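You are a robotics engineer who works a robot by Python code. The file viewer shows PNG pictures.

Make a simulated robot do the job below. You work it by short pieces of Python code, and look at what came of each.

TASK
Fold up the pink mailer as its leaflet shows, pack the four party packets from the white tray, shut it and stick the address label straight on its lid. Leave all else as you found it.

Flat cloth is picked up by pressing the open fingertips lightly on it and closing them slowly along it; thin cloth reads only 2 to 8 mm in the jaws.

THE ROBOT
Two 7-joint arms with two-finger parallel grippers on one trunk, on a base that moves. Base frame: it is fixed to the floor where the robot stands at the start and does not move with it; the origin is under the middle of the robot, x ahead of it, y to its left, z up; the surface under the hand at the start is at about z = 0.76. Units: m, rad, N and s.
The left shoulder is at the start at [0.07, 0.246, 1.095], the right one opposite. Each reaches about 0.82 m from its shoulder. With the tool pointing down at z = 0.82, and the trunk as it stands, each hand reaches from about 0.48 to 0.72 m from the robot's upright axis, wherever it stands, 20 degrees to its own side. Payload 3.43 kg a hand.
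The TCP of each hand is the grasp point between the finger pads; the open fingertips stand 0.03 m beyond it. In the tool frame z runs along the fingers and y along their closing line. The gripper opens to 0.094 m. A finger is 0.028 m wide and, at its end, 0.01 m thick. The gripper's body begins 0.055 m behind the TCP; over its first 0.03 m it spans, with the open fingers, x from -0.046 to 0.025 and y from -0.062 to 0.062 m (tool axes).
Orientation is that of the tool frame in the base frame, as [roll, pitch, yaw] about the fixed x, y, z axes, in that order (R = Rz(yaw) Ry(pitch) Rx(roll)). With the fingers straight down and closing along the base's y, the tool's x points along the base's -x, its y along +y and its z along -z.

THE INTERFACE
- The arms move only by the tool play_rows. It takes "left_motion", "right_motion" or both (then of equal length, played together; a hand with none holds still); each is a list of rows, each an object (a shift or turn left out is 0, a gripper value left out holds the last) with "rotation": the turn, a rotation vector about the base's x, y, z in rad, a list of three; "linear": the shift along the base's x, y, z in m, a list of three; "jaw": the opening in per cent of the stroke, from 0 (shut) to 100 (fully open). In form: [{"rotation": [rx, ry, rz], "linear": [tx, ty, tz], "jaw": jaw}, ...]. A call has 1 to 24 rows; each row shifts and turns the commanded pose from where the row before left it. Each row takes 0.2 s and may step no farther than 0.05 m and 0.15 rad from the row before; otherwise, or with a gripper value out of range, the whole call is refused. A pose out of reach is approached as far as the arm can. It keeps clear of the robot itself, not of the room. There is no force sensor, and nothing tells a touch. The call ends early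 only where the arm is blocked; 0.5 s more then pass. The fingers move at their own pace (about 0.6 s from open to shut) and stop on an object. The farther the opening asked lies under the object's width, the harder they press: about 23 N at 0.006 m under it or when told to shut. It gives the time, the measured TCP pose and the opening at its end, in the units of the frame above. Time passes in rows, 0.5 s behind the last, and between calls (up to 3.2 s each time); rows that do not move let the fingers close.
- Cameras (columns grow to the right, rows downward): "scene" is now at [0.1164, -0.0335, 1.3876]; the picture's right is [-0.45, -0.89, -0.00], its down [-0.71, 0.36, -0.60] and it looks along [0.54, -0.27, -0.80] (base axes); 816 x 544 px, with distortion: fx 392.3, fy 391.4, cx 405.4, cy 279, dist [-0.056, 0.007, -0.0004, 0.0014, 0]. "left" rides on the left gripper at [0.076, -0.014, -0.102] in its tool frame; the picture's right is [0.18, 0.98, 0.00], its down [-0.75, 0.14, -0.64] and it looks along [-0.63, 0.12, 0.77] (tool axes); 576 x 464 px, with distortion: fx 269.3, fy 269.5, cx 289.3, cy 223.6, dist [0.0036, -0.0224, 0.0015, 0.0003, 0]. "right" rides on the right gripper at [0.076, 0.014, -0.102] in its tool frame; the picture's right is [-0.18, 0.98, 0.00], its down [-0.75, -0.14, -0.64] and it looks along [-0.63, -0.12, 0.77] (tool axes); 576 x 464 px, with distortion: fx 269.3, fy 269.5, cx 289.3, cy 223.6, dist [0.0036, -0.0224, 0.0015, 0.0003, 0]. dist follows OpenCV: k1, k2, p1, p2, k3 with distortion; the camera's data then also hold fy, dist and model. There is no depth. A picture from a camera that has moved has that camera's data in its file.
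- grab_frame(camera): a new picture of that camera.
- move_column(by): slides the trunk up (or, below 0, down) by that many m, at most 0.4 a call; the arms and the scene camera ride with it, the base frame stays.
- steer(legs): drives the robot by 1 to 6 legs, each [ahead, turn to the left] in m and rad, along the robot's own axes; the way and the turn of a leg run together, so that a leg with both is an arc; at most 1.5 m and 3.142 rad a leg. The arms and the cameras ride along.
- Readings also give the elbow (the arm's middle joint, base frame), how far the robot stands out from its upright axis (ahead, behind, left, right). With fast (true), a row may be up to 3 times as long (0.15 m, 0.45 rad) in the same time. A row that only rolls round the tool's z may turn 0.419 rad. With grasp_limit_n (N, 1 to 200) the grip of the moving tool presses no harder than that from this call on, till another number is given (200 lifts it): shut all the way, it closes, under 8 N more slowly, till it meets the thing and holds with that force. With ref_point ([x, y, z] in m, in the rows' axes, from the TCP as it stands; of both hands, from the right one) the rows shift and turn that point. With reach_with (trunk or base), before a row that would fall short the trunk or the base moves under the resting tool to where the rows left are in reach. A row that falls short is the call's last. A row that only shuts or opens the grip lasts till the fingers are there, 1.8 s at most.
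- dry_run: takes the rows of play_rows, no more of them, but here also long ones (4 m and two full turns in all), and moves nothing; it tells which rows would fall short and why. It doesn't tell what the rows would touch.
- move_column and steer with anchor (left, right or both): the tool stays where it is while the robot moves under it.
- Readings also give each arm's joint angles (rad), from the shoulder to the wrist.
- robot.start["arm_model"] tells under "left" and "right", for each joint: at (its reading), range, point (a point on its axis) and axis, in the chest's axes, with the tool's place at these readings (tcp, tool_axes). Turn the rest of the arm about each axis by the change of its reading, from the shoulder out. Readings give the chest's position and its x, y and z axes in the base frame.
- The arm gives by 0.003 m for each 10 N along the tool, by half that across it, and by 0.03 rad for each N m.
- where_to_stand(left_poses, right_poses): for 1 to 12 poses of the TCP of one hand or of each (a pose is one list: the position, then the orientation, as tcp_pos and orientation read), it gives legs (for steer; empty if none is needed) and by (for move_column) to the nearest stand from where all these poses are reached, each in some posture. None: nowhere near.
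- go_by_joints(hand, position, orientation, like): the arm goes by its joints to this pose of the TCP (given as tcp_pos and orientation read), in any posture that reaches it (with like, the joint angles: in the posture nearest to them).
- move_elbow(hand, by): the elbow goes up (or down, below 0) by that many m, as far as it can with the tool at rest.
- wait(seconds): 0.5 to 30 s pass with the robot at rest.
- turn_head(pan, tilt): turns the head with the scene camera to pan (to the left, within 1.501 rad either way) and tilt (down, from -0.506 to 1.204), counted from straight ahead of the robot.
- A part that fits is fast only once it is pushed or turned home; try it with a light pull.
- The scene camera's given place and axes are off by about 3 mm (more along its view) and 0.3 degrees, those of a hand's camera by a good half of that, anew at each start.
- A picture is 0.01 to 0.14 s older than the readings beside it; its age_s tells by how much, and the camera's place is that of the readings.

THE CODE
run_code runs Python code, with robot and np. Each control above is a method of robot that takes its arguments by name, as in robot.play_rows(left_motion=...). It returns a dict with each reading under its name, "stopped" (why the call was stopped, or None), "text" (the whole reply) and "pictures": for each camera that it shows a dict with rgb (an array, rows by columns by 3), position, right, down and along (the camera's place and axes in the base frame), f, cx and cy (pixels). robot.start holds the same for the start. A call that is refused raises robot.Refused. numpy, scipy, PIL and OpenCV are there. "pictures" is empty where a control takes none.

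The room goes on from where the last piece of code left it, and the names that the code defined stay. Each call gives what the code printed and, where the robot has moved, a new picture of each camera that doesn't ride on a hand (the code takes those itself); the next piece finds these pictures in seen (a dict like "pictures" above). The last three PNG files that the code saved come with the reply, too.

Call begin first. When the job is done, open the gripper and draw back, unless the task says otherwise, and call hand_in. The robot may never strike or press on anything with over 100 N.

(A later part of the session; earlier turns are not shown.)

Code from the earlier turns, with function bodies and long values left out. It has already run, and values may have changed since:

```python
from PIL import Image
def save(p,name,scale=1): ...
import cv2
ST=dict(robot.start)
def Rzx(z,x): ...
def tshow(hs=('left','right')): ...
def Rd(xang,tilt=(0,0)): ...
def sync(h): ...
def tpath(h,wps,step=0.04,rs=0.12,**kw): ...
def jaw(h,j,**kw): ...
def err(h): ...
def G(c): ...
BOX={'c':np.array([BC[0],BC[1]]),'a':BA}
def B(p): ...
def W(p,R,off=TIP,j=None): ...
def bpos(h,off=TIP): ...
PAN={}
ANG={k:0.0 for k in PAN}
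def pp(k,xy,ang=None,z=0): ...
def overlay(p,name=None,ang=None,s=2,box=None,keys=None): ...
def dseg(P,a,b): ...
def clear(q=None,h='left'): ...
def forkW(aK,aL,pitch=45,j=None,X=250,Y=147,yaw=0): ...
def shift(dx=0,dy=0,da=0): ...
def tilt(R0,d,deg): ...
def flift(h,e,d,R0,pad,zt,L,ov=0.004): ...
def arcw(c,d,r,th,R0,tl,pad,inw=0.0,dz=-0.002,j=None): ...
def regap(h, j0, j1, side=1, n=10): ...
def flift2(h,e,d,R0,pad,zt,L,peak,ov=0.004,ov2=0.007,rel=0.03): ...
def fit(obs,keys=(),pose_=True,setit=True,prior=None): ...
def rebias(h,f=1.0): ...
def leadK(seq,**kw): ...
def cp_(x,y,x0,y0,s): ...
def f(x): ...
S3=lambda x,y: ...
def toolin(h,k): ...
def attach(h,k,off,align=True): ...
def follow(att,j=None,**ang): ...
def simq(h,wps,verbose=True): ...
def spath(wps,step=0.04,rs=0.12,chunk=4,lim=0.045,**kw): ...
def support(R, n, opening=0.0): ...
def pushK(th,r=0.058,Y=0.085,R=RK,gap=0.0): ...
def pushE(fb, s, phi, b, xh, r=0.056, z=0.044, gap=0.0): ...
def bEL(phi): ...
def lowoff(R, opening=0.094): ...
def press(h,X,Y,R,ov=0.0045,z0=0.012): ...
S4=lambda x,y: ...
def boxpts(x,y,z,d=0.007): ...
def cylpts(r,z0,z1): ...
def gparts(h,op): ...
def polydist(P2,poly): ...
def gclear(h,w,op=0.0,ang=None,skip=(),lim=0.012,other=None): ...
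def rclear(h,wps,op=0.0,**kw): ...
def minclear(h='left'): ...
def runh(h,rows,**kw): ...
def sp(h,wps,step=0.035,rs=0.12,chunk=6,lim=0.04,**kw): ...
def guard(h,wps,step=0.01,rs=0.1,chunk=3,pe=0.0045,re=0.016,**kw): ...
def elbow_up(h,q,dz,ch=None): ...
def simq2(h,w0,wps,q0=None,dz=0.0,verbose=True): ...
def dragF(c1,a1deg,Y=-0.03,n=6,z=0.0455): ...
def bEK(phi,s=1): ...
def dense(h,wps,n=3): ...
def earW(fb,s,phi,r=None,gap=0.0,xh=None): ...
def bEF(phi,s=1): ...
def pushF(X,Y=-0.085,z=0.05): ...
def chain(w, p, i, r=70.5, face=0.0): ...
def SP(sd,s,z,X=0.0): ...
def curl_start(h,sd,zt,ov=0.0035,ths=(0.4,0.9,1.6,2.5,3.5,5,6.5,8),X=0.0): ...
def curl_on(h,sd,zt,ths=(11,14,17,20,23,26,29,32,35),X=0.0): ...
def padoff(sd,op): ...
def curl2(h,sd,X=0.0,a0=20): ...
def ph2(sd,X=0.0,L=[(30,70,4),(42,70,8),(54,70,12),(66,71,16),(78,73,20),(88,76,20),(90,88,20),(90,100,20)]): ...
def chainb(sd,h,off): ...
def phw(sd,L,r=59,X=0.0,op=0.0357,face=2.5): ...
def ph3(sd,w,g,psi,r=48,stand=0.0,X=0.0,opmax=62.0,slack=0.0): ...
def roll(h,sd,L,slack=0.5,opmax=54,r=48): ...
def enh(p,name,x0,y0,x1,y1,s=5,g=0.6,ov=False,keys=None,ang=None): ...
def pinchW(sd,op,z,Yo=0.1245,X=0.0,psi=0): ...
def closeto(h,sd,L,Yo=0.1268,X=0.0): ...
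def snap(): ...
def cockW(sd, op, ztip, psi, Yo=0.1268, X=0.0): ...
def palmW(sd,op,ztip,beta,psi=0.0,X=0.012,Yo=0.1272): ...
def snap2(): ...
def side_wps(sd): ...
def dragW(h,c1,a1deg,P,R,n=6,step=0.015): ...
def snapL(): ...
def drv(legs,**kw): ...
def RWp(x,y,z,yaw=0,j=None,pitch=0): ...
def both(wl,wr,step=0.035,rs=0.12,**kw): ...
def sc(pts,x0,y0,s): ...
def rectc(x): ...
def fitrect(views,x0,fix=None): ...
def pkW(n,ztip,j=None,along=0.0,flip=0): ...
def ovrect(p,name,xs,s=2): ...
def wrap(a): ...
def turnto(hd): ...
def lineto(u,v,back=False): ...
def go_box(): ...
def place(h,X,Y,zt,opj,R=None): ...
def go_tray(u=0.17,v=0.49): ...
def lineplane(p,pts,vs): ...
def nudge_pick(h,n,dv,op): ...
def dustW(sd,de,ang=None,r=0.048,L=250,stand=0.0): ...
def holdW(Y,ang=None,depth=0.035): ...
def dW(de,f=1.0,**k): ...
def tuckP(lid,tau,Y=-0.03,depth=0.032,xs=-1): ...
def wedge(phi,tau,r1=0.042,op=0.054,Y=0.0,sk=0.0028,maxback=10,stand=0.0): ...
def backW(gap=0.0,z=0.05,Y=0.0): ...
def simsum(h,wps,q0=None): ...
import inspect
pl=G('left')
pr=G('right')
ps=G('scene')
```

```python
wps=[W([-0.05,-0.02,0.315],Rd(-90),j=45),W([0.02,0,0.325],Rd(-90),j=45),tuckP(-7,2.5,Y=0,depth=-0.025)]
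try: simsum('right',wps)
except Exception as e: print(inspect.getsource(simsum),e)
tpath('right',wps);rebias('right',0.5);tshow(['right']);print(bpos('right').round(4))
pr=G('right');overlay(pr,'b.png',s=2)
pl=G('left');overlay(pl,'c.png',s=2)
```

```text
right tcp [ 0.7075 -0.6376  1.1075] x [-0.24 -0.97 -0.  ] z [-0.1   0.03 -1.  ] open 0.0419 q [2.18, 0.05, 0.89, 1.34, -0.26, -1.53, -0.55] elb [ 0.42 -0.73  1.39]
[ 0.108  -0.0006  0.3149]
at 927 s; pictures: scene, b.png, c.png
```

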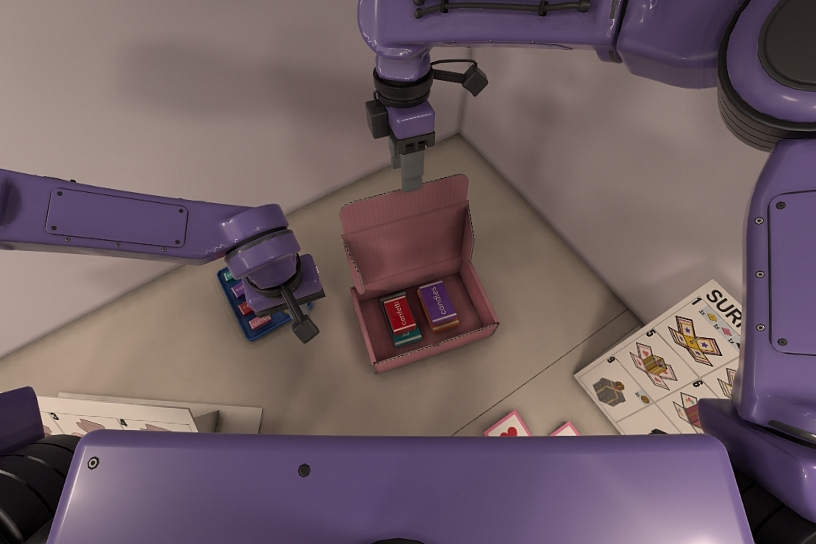

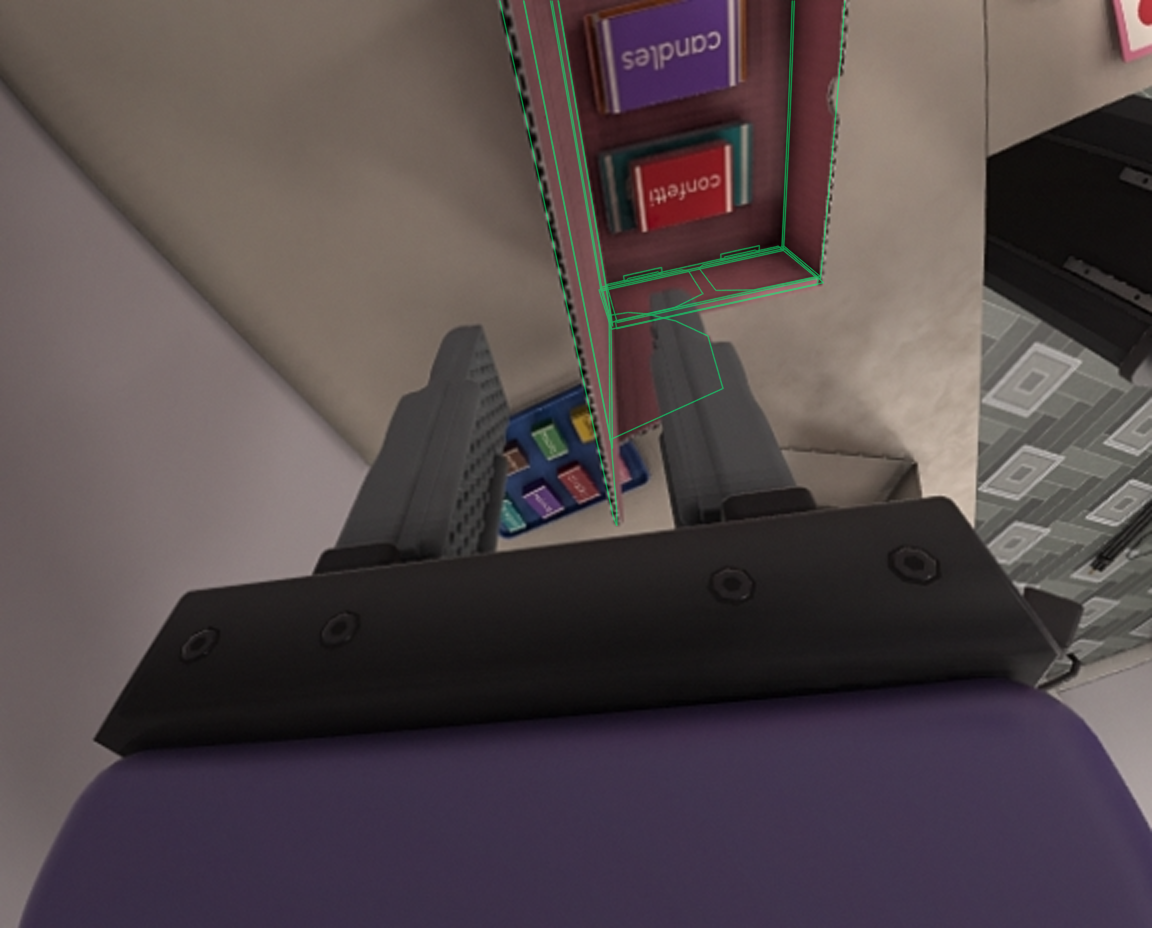

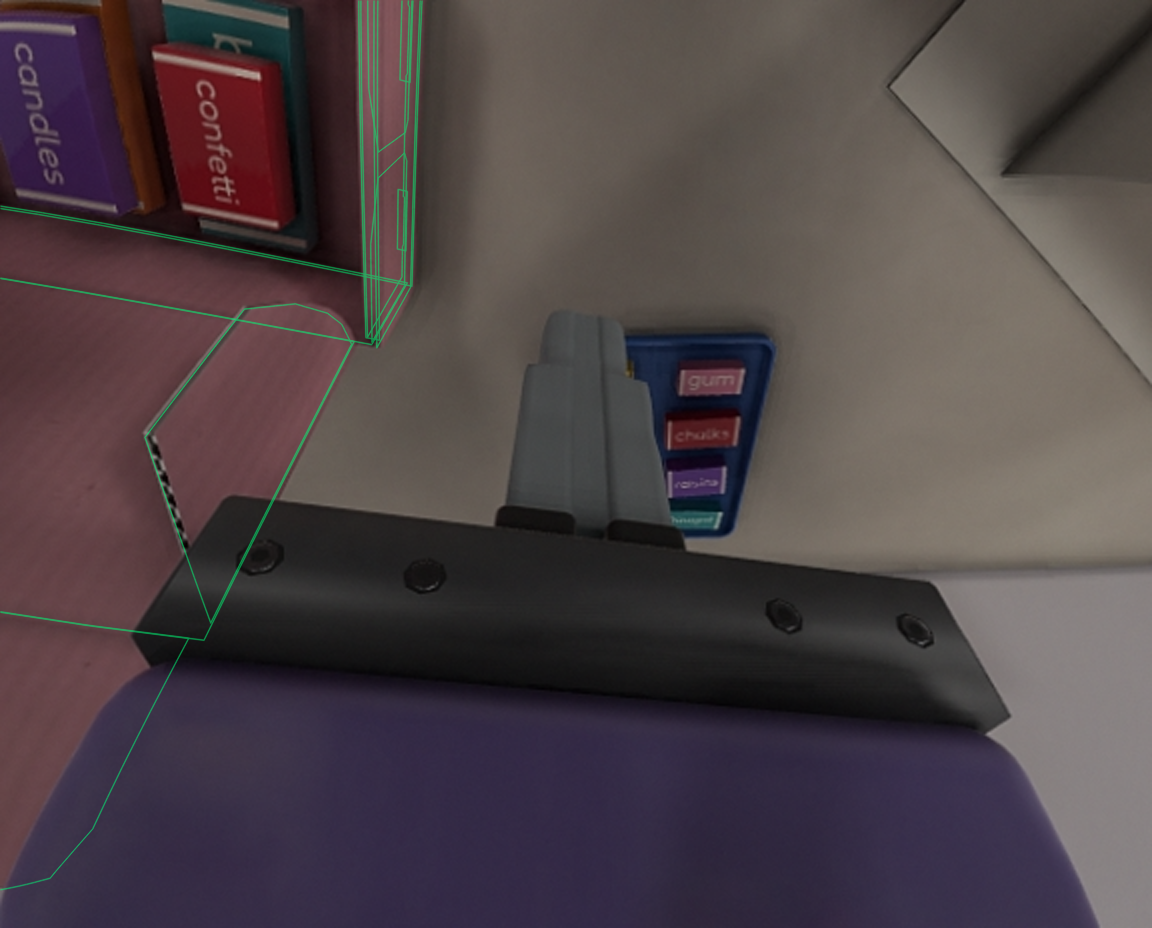

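```python
tpath('right',[tuckP(-7,2.0,Y=0,depth=0.032)],step=0.02);print(err('right'))
jaw('right',0,grasp_limit_n=20);print(ST['right_opening'],err('right'))
tpath('right',[tuckP(-7,t,Y=0) for t in (10,20,30,42,55)],step=0.02,rs=0.1);print(err('right'),ST['right_opening'])
pr=G('right');overlay(pr,'b.png',s=2,ang={**ANG,'tuck':55})
pl=G('left');overlay(pl,'c.png',s=2,ang={**ANG,'tuck':55})
ps=G('scene');overlay(ps,'a.png',s=3,box=(300,100,600,400),ang={**ANG,'tuck':55})
```

```text
(array([ 0.0004, -0.0026, -0.0015]), array([ 0.005,  0.001, -0.   ]))
0.0065 (array([ 0.0007, -0.0026, -0.0012]), array([ 0.005,  0.001, -0.   ]))
(array([-0.0003,  0.0005,  0.0022]), array([ 0.007, -0.003,  0.001])) 0.0065
at 932 s; pictures: scene, b.png, c.png, a.png
```

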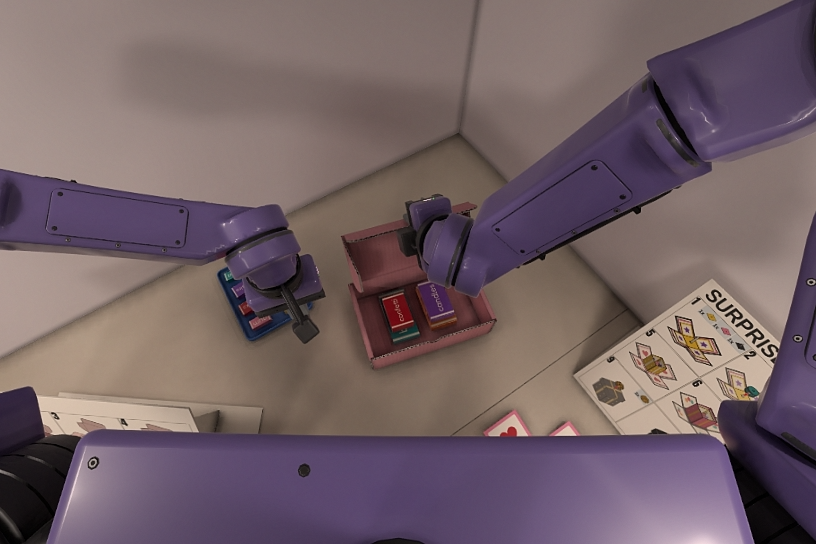

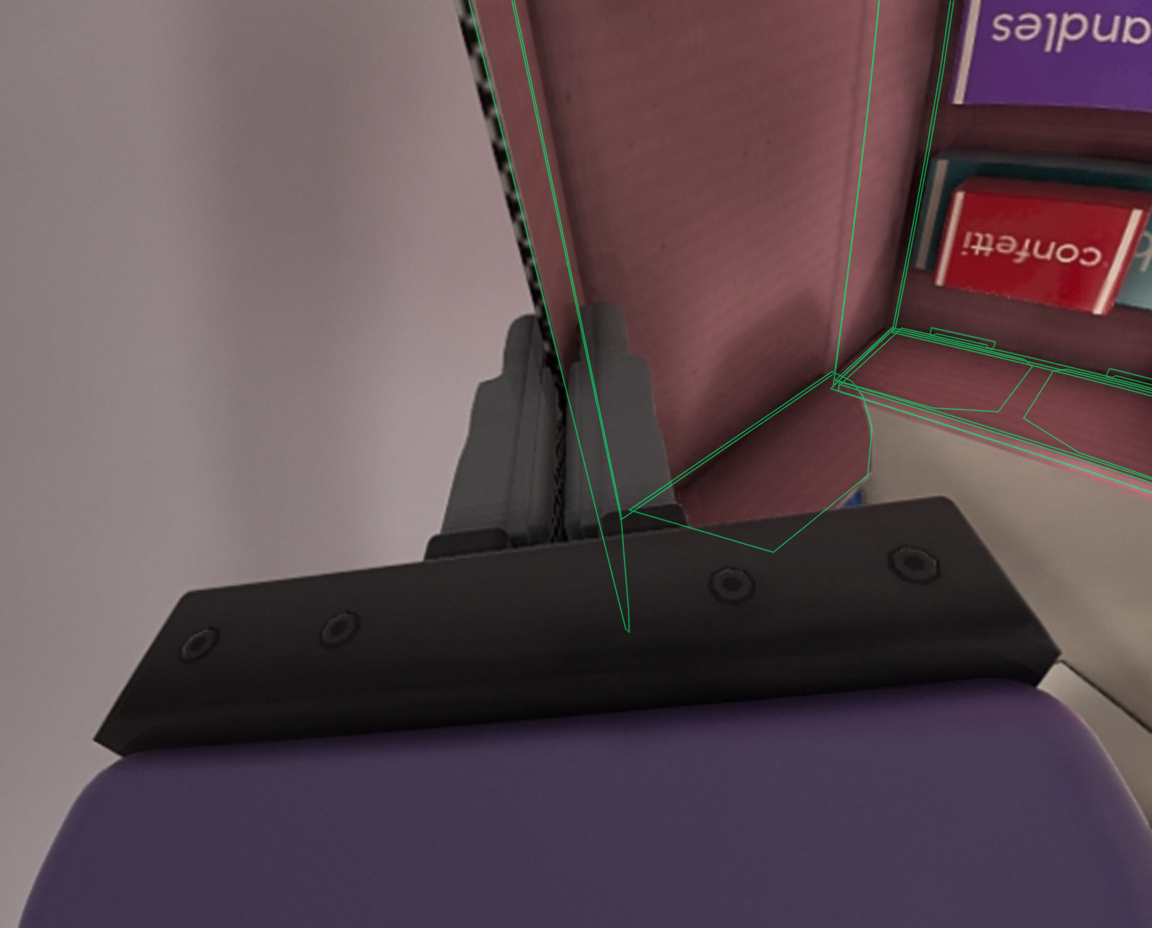

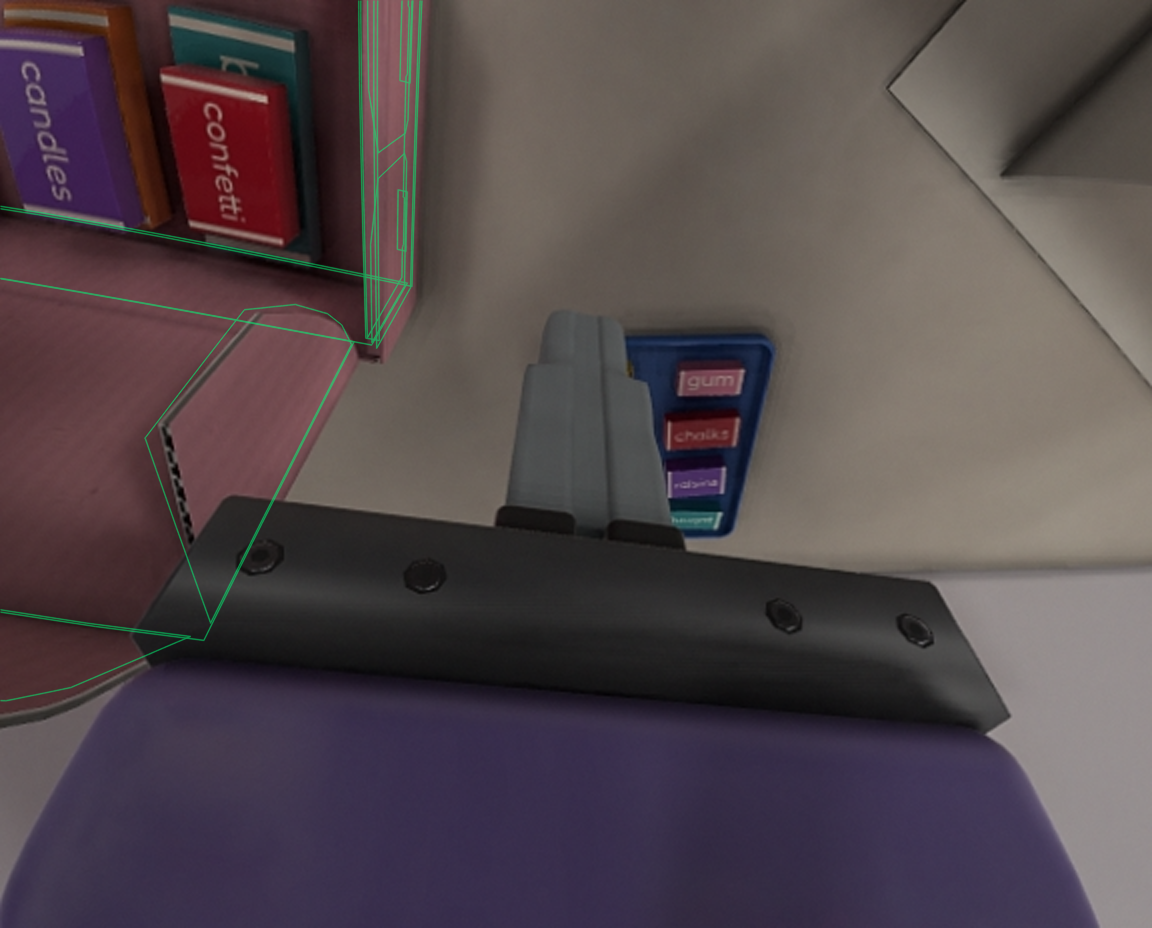

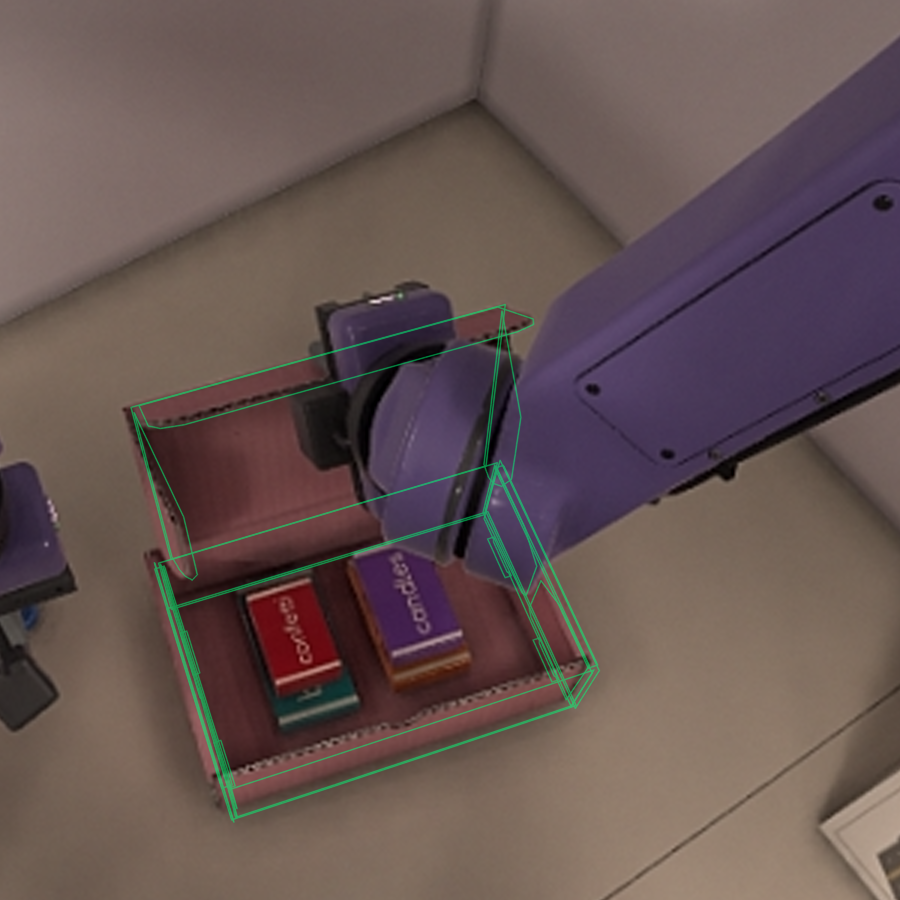

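```python
tpath('right',[tuckP(-7,t,Y=0) for t in (65,75,85,97)],step=0.02,rs=0.1);print(err('right'),ST['right_opening']);tshow(['right'])
A={**ANG,'tuck':97}
pr=G('right');overlay(pr,'b.png',s=2,ang=A)
pl=G('left');overlay(pl,'c.png',s=2,ang=A)
ps=G('scene');overlay(ps,'a.png',s=3,box=(300,100,600,400),ang=A)
```

```text
(array([0.    , 0.0003, 0.0013]), array([0.004, 0.003, 0.004])) 0.0065
right tcp [ 0.634  -0.6182  0.9882] x [-0.24 -0.97 -0.  ] z [ 0.97 -0.24 -0.02] open 0.0065 q [1.78, 0.01, 0.52, 2.15, -2.55, -2.22, 1.8] elb [ 0.45 -0.75  1.28]
at 934 s; pictures: scene, b.png, c.png, a.png
```

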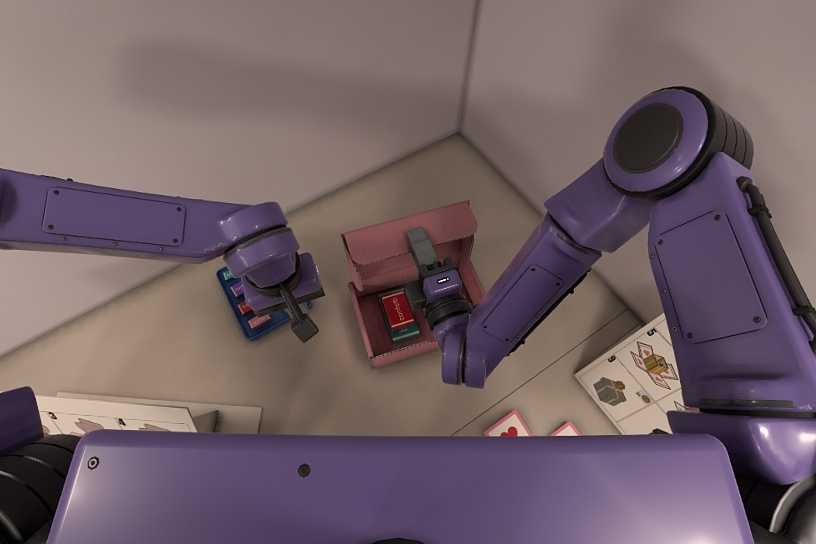

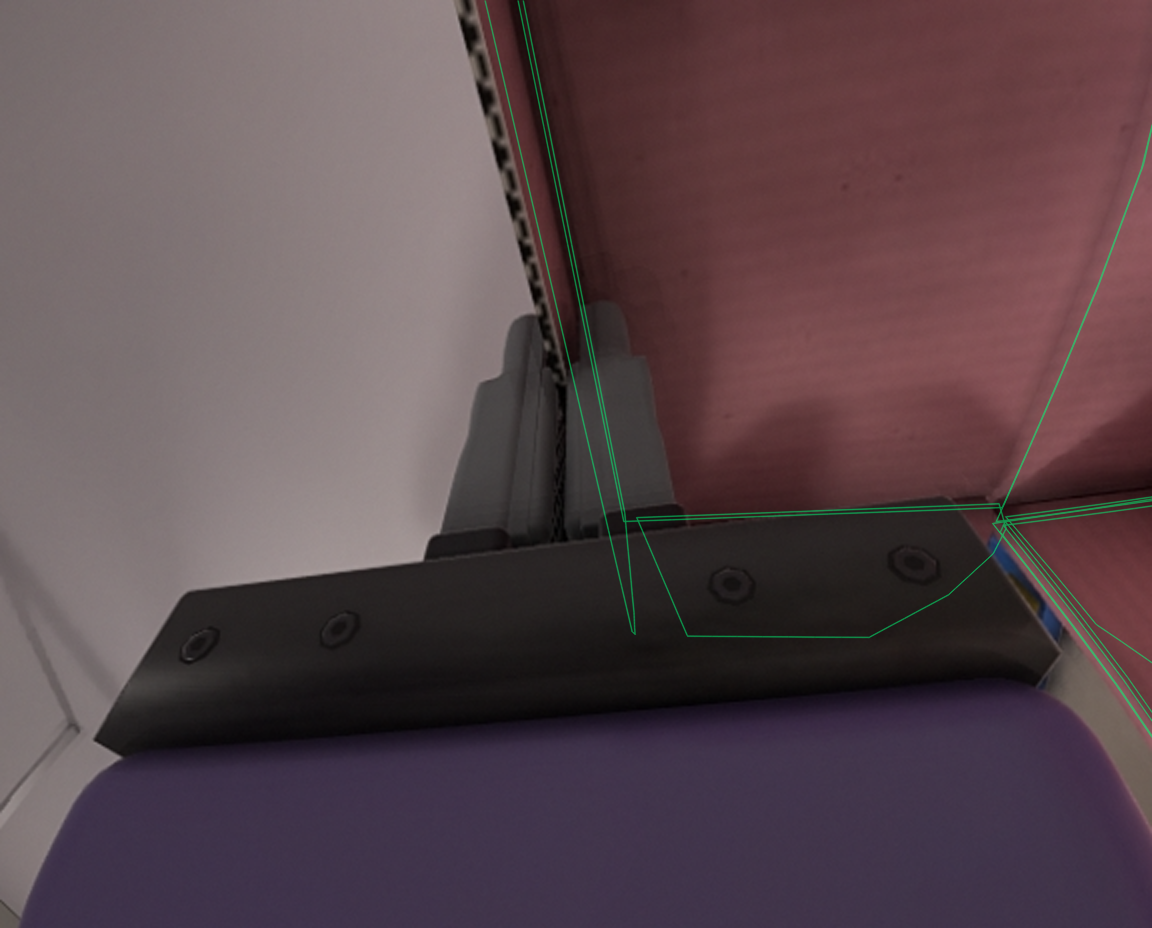

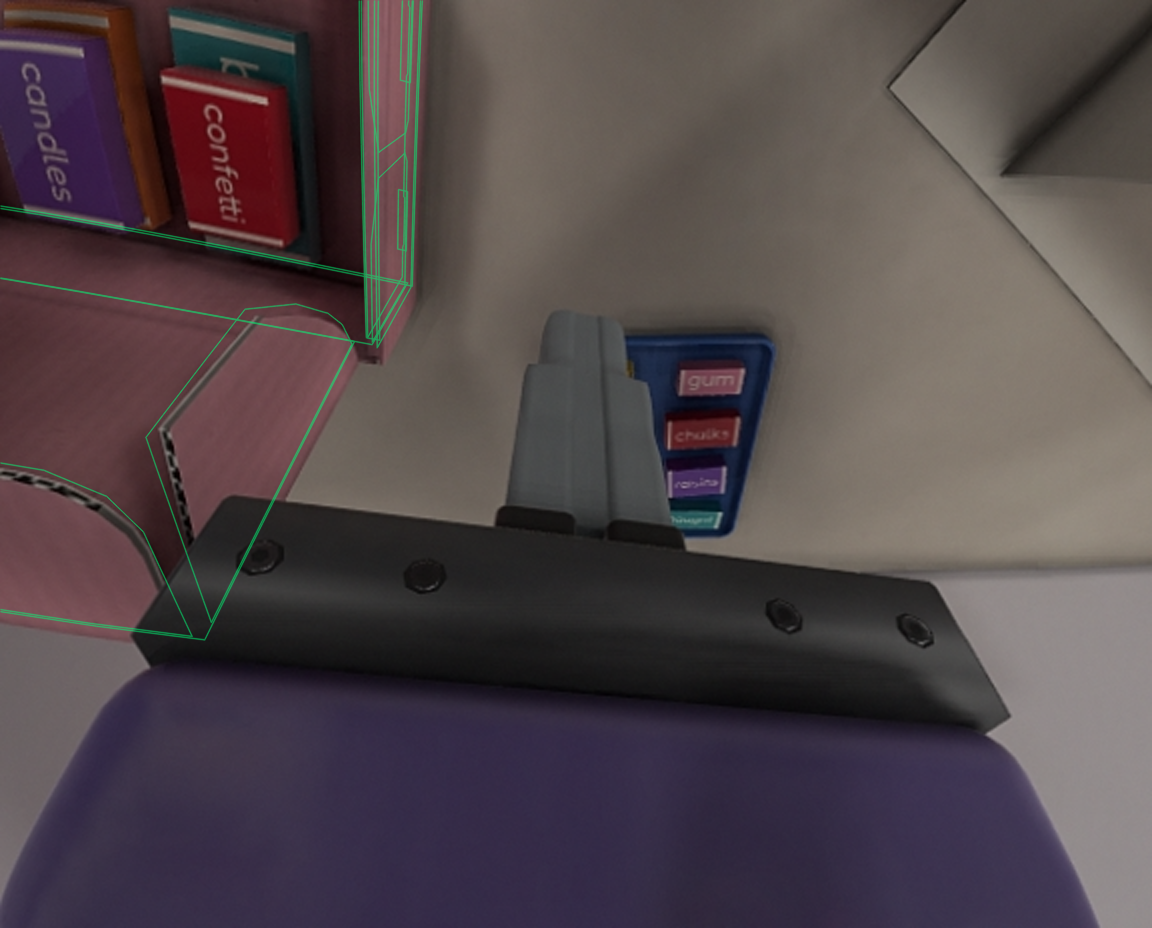

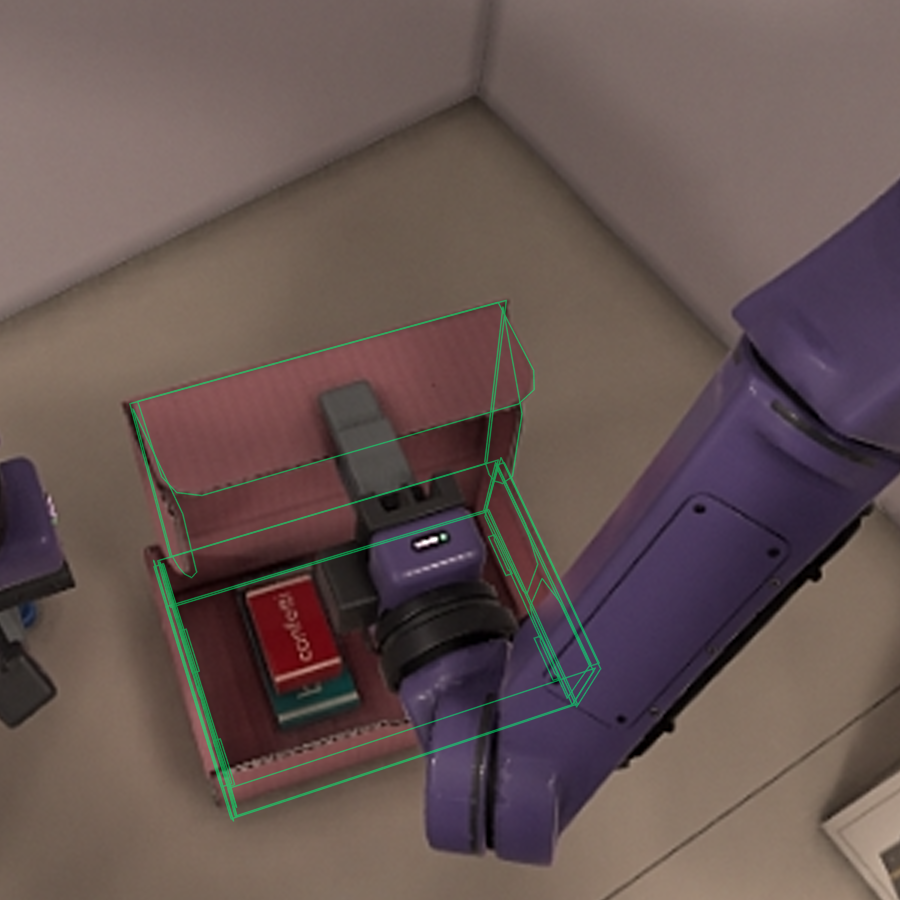

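```python
tpath('right',[tuckP(-7,t,Y=0) for t in (85,72,60)],step=0.02,rs=0.1)
jaw('right',45,grasp_limit_n=200)
tpath('right',[tuckP(-7,60,Y=0,depth=-0.03)],step=0.02)
A={**ANG,'tuck':60}
pr=G('right');overlay(pr,'b.png',s=2,ang=A)
pl=G('left');overlay(pl,'c.png',s=2,ang=A)
ps=G('scene');overlay(ps,'a.png',s=3,box=(300,100,600,400),ang=A)
```

```text
at 939 s; pictures: scene, b.png, c.png, a.png
```

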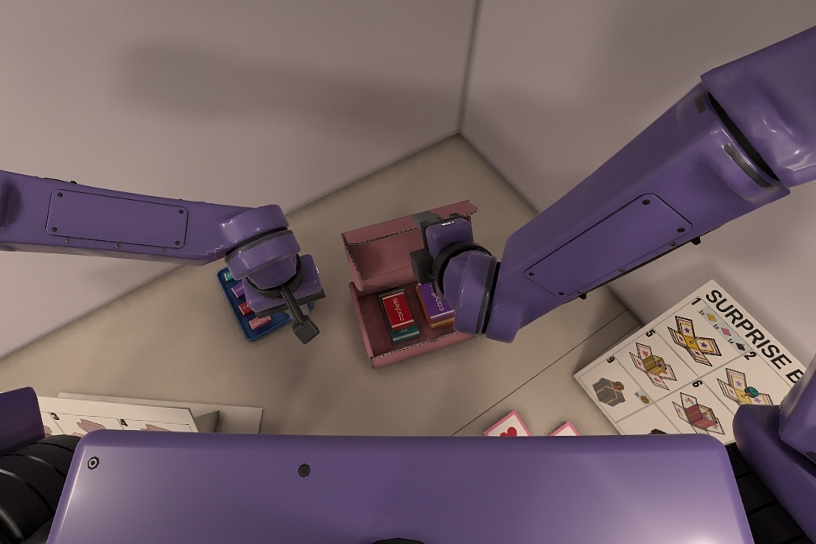

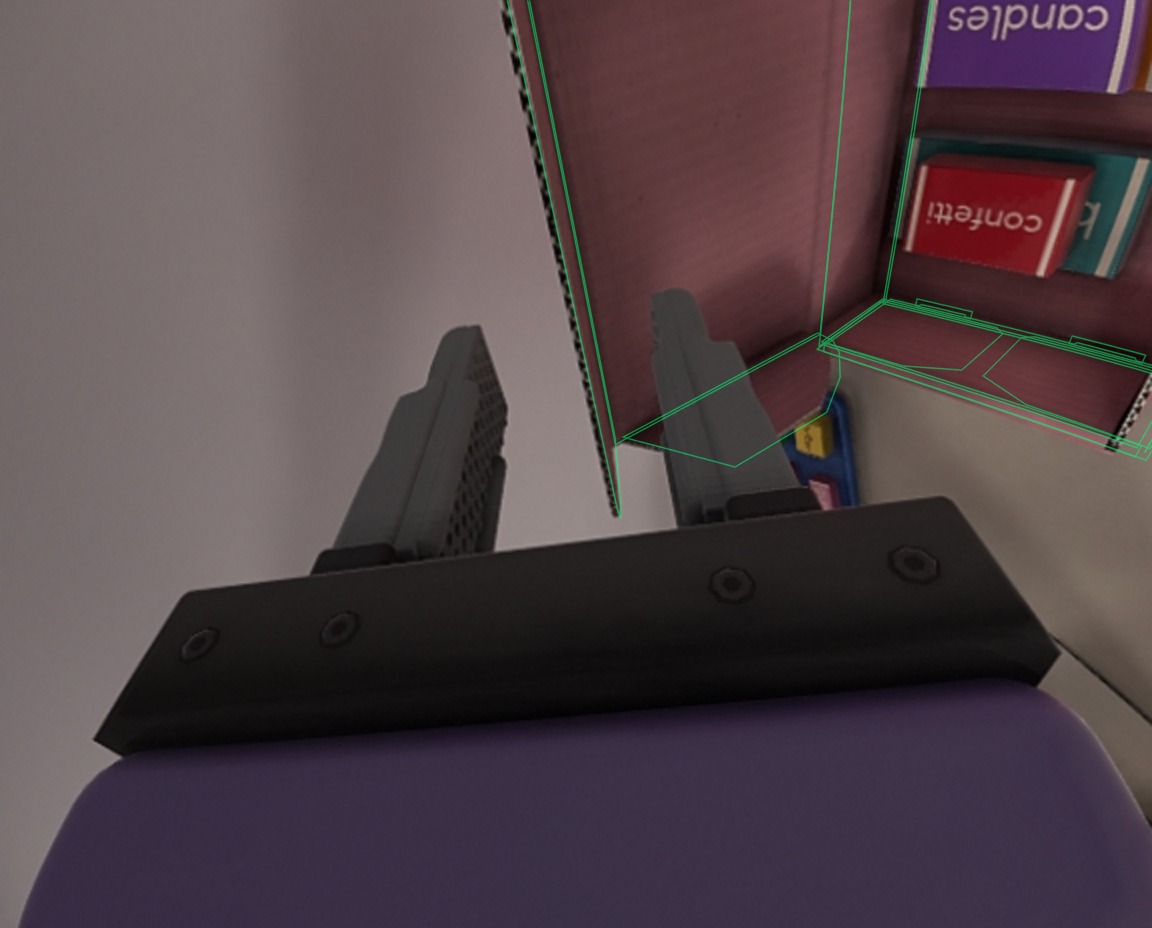

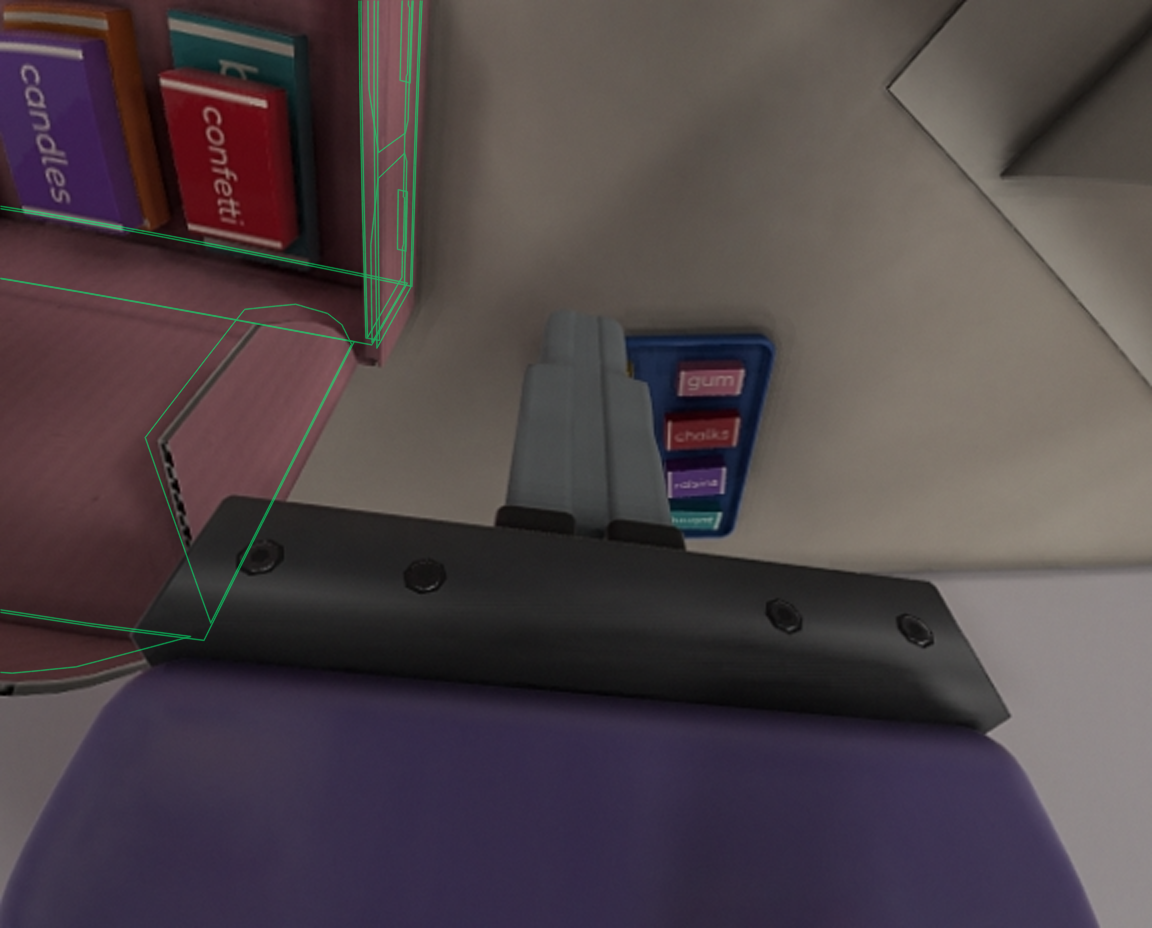

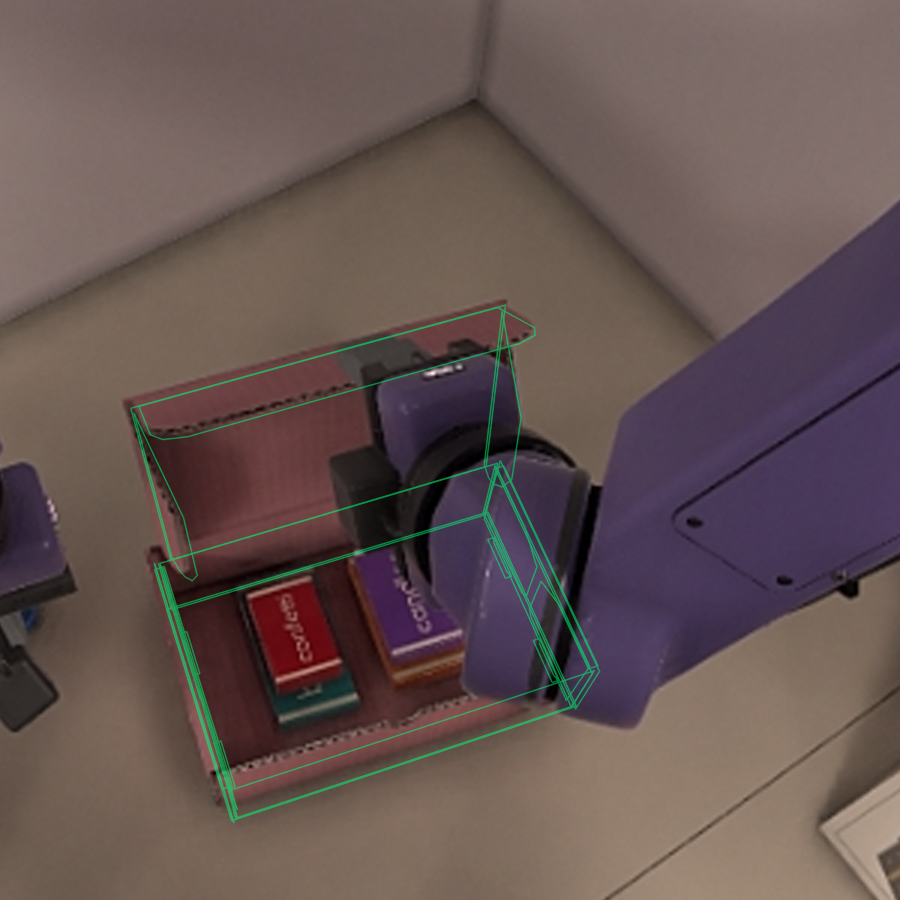

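```python
BOX['c']=B([0.009,0,0])[:2];ANG['lid']=-4;ANG['tuck']=57
tpath('right',[W([-0.03,-0.10,0.26],Rd(-90),j=57)]);tshow(['right'])
v1=G('right');overlay(v1,'b.png',s=2);save(v1,'c.png',2) if False else Image.fromarray(cv2.resize(v1['rgb'],None,fx=2,fy=2,interpolation=cv2.INTER_CUBIC)).save('c.png')
print({k:np.round(np.array(PAN[k][3])*1000,1).tolist() for k in ['base','F','K','lid','tuck','dL','dR','pL','iL']})
```

```text
right tcp [ 0.5579 -0.704   1.0516] x [-0.25 -0.97  0.  ] z [ 0. -0. -1.] open 0.0537 q [2.45, 0.46, 0.62, 2.09, -0.68, -1.06, -0.58] elb [ 0.3  -0.8   1.44]
{'base': [[-79500.0, -123000.0], [79500.0, -123000.0], [79500.0, 123000.0], [-79500.0, 123000.0]], 'F': [[-79500.0, -120000.0], [-151500.0, -120000.0], [-151500.0, 120000.0], [-79500.0, 120000.0]], 'K': [[79500.0, -120000.0], [153000.0, -120000.0], [153000.0, 120000.0], [79500.0, 120000.0]], 'lid': [[153000.0, -111500.0], [305000.0, -111500.0], [305000.0, 111500.0], [153000.0, 111500.0]], 'tuck': [[305000, -107000], [356000, -107000], [368000, -102000], [374000, -90000], [374000, 90000], [368000, 102000], [356000, 107000], [305000, 107000]], 'dL': [[154000.0, 111500.0], [158000.0, 126000.0], [168000.0, 139000.0], [190000.0, 158000.0], [220000.0, 175500.0], [278000.0, 175500.0], [299000.0, 111500.0]], 'dR': [[154000.0, -111500.0], [158000.0, -126000.0], [168000.0, -139000.0], [190000.0, -158000.0], [220000.0, -175500.0], [278000.0, -175500.0], [299000.0, -111500.0]], 'pL': [[-77000.0, 196500.0], [-77000.0, 203000.0], [77000.0, 203000.0], [77000.0, 196500.0]], 'iL': [[-76000.0, 203000.0], [-74000.0, 273500.0], [-56000.0, 273500.0], [-55000.0, 276000.0], [-29000.0, 276000.0], [-28000.0, 273500.0], [28000.0, 273500.0], [29000.0, 276000.0], [55000.0, 276000.0], [56000.0, 273500.0], [74000.0, 273500.0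], [76000.0, 203000.0]]}
at 941 s; pictures: scene, b.png, c.png
```

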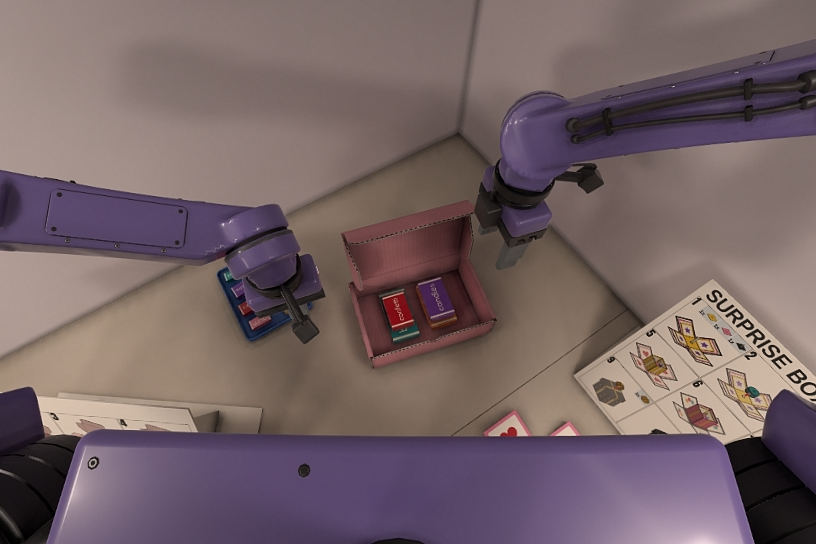

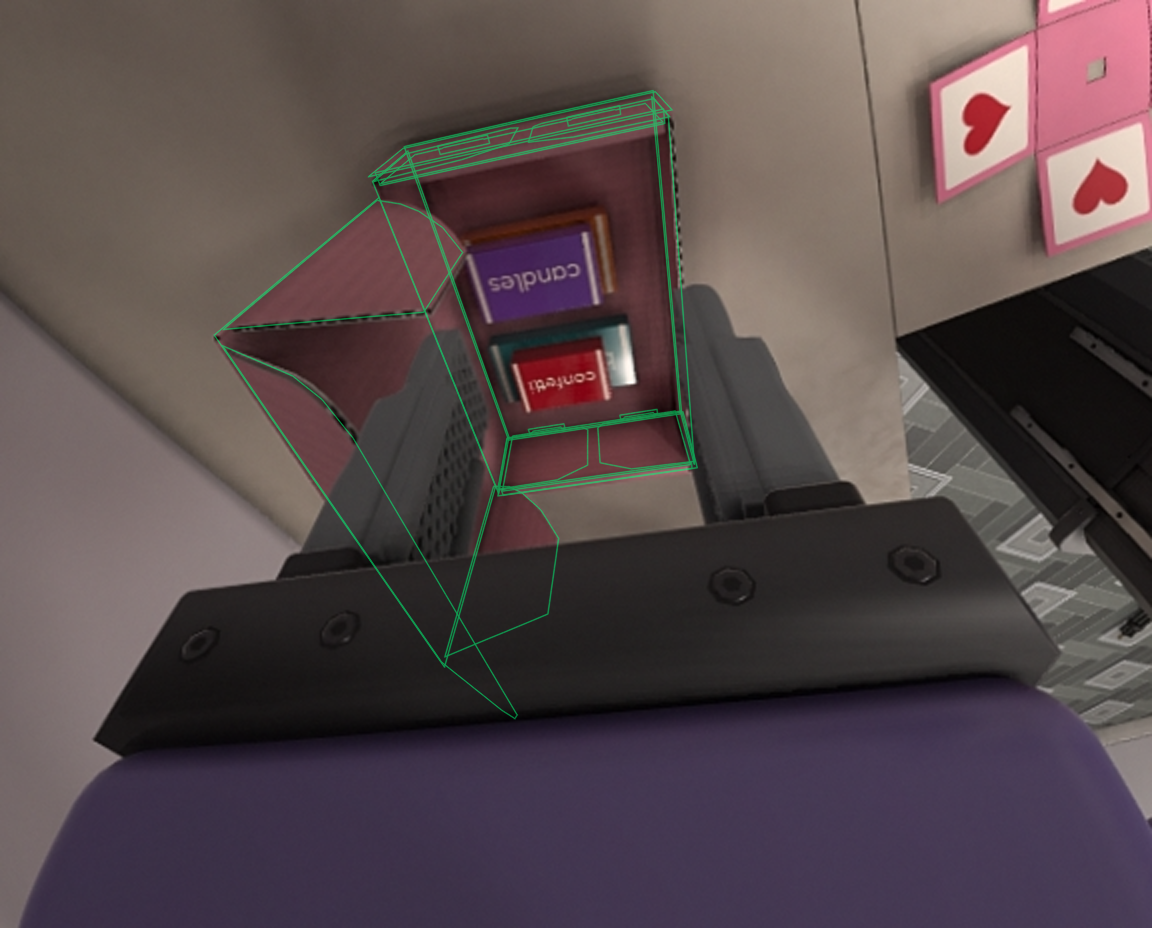

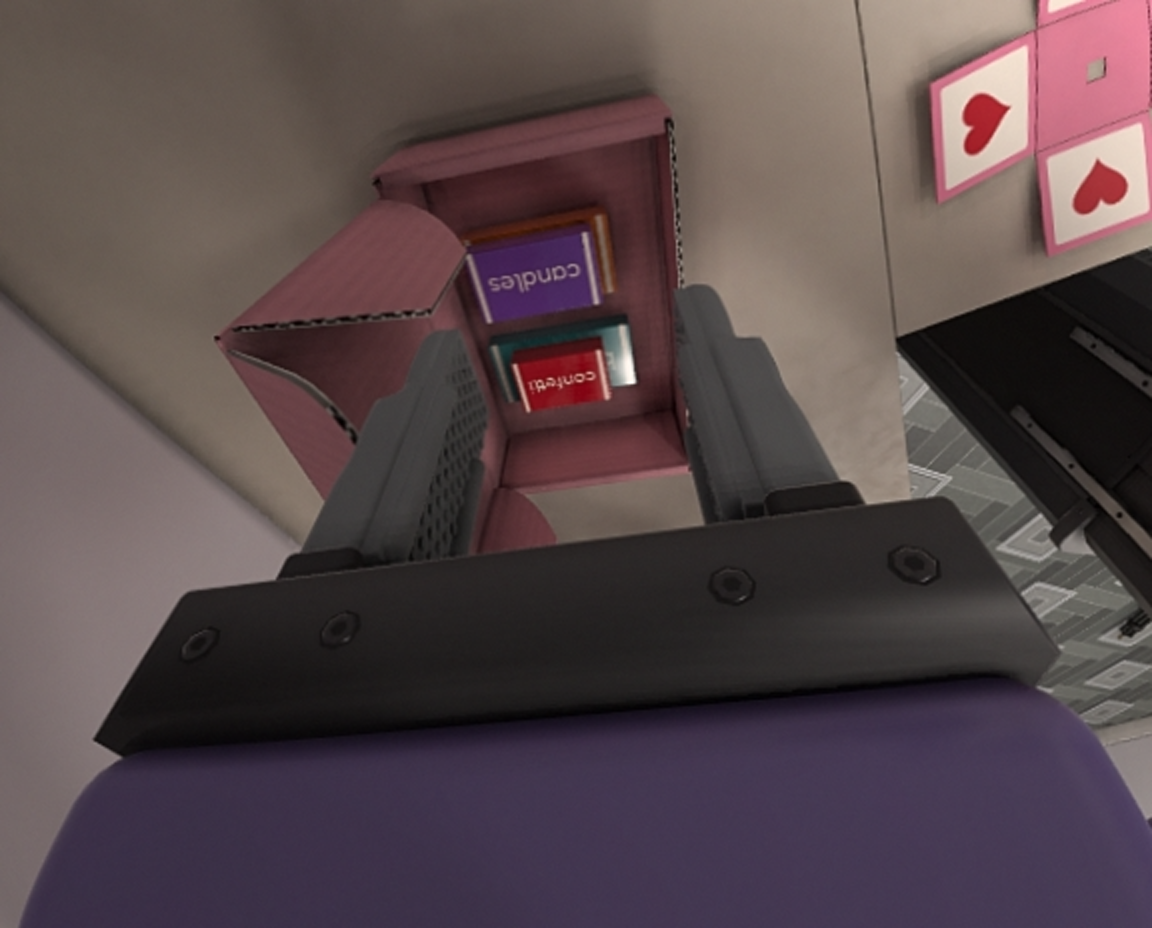

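```python
obs=[(v1,'F',(-151.5,-120),(669,120),2,-0.001),(v1,'K',(153,-120),(377,181),2,-0.001),(v1,'F',1,(680,250),2,-0.001),(v1,'F',(-151.5,120),(690,469),2,-0.001),(v1,'lid',(305,-111.5),(219,338),2,-0.001),(v1,'tuck',3,(352,433),2,-0.001),(v1,'base',3,(655,170),2),(v1,'base',2,(590,422),2)]
fit(obs[:6],('lid','tuck'))
CL=[(95,57),(88,61),(79,67),(70,74),(60,83),(50,91),(42,97),(35,101),(29,104),(24,104),(20,103)]
for ph,ta in CL:
    w,inc,P1,P2=wedge(ph,ta);A={**ANG,'lid':ANG['K']*0+ (180-ANG['K'])-ph,'tuck':ta}
    print(ph,ta,'inc',round(inc,1),'P1',(P1*1000).round(1),'P2',(P2*1000).round(1),'tucktip',(pp('tuck',(374,0),A,-0.002)*1000).round(1),'lidfront',(pp('lid',(305,0),A)*1000).round(1))
```

```text
box [ 0.6097 -0.6102] -14.91 d [ 1.   1.9 -0.9] {'lid': np.float64(-3.9), 'tuck': np.float64(56.6)} res [ 1.3  1.3 -1.2  0.5  0.8  0.8 -1.2 -0.1 -1.  -0. ]
95 57 inc 10 P1 [ 65.  254.9] P2 [118.1 245.6] tucktip [ 39.    0.  265.6] lidfront [ 93.   0. 224.]
88 61 inc 10 P1 [ 40.4 248.1] P2 [ 93.6 238.7] tucktip [ 13.5   0.  254.8] lidfront [ 74.5   0.  224.4]
79 67 inc 10 P1 [ 11.3 233.5] P2 [ 64.5 224.1] tucktip [-15.9   0.  235.1] lidfront [ 50.8   0.  221.5]
70 74 inc 10 P1 [-13.3 215.2] P2 [ 39.9 205.8] tucktip [-40.    0.  209.5] lidfront [ 27.9   0.  215. ]
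60 83 inc 5.2 P1 [-35.  190.3] P2 [ 18.8 185.4] tucktip [-58.3   0.  176.2] lidfront [  3.9   0.  203.6]
50 91 inc -6.1 P1 [-50.5 163.5] P2 [  3.2 169.3] tucktip [-68.3   0.  142.9] lidfront [-17.7   0.  188.3]
42 97 inc -14.1 P1 [-58.6 141.4] P2 [ -6.2 154.6] tucktip [-70.9   0.  117.1] lidfront [-32.8   0.  173.5]
35 101 inc -20.6 P1 [-63.4 122.5] P2 [-12.8 141.5] tucktip [-70.9   0.   96.2] lidfront [-44.3   0.  158.9]
29 104 inc -26.0 P1 [-65.7 106.3] P2 [-17.2 130. ] tucktip [-69.1   0.   79.3] lidfront [-52.6   0.  145.3]
24 104 inc -31.0 P1 [-68.1  93.4] P2 [-21.8 121.3] tucktip [-69.1   0.   66.2] lidfront [-58.5   0.  133.4]
20 103 inc -35.2 P1 [-69.9  83.1] P2 [-25.8 114.3] tucktip [-69.5   0.   55.9] lidfront [-62.4   0.  123.5]
at 941 s; pictures: none, as the robot has not moved
```

```python
w0=wedge(95,57,stand=0.015)[0]
wps=[W([0.0,-0.05,0.30],Rd(-90)),W([0.085,0,0.295],Rzx([-np.sin(np.radians(10)),0,-np.cos(np.radians(10))],[0,-1,0])),w0]
print(simsum('right',wps+[wedge(*c)[0] for c in CL]))
tpath('right',wps);rebias('right',0.6);print(err('right'),ST['right_opening'])
def look(ph,ta,left=True):
    A={**ANG,'lid':(180-ANG['K'])-ph,'tuck':ta}
    global pr,pl,ps
    pr=G('right');overlay(pr,'b.png',s=2,ang=A,keys=['base','F','K','lid','tuck','dL','dR','pL','pR'])
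    if left: pl=G('left');overlay(pl,'c.png',s=2,ang=A,keys=['base','F','K','lid','tuck','dL','dR','pL','pR'])
    ps=G('scene');overlay(ps,'a.png',s=3,box=(280,130,580,430),ang=A,keys=['base','F','K','lid','tuck','dL','dR','pL','pR'])
tpath('right',[wedge(*c)[0] for c in CL[:4]],step=0.012);print(err('right'))
look(70,74)
```

```text
{'e': np.float64(0.0006), 'cl': 0.225, 'qmin': [2.0, -0.38, 0.5, 1.26, -2.39, -1.54, -0.59], 'qmax': [2.51, 0.33, 0.83, 2.29, -0.19, -0.1, 1.35]}
(array([ 0.0001, -0.0021, -0.0004]), array([ 0.005,  0.003, -0.004])) 0.0537
(array([0.001 , 0.0022, 0.0015]), array([ 0.004, -0.002, -0.003]))
at 946 s; pictures: scene, b.png, c.png, a.png
```

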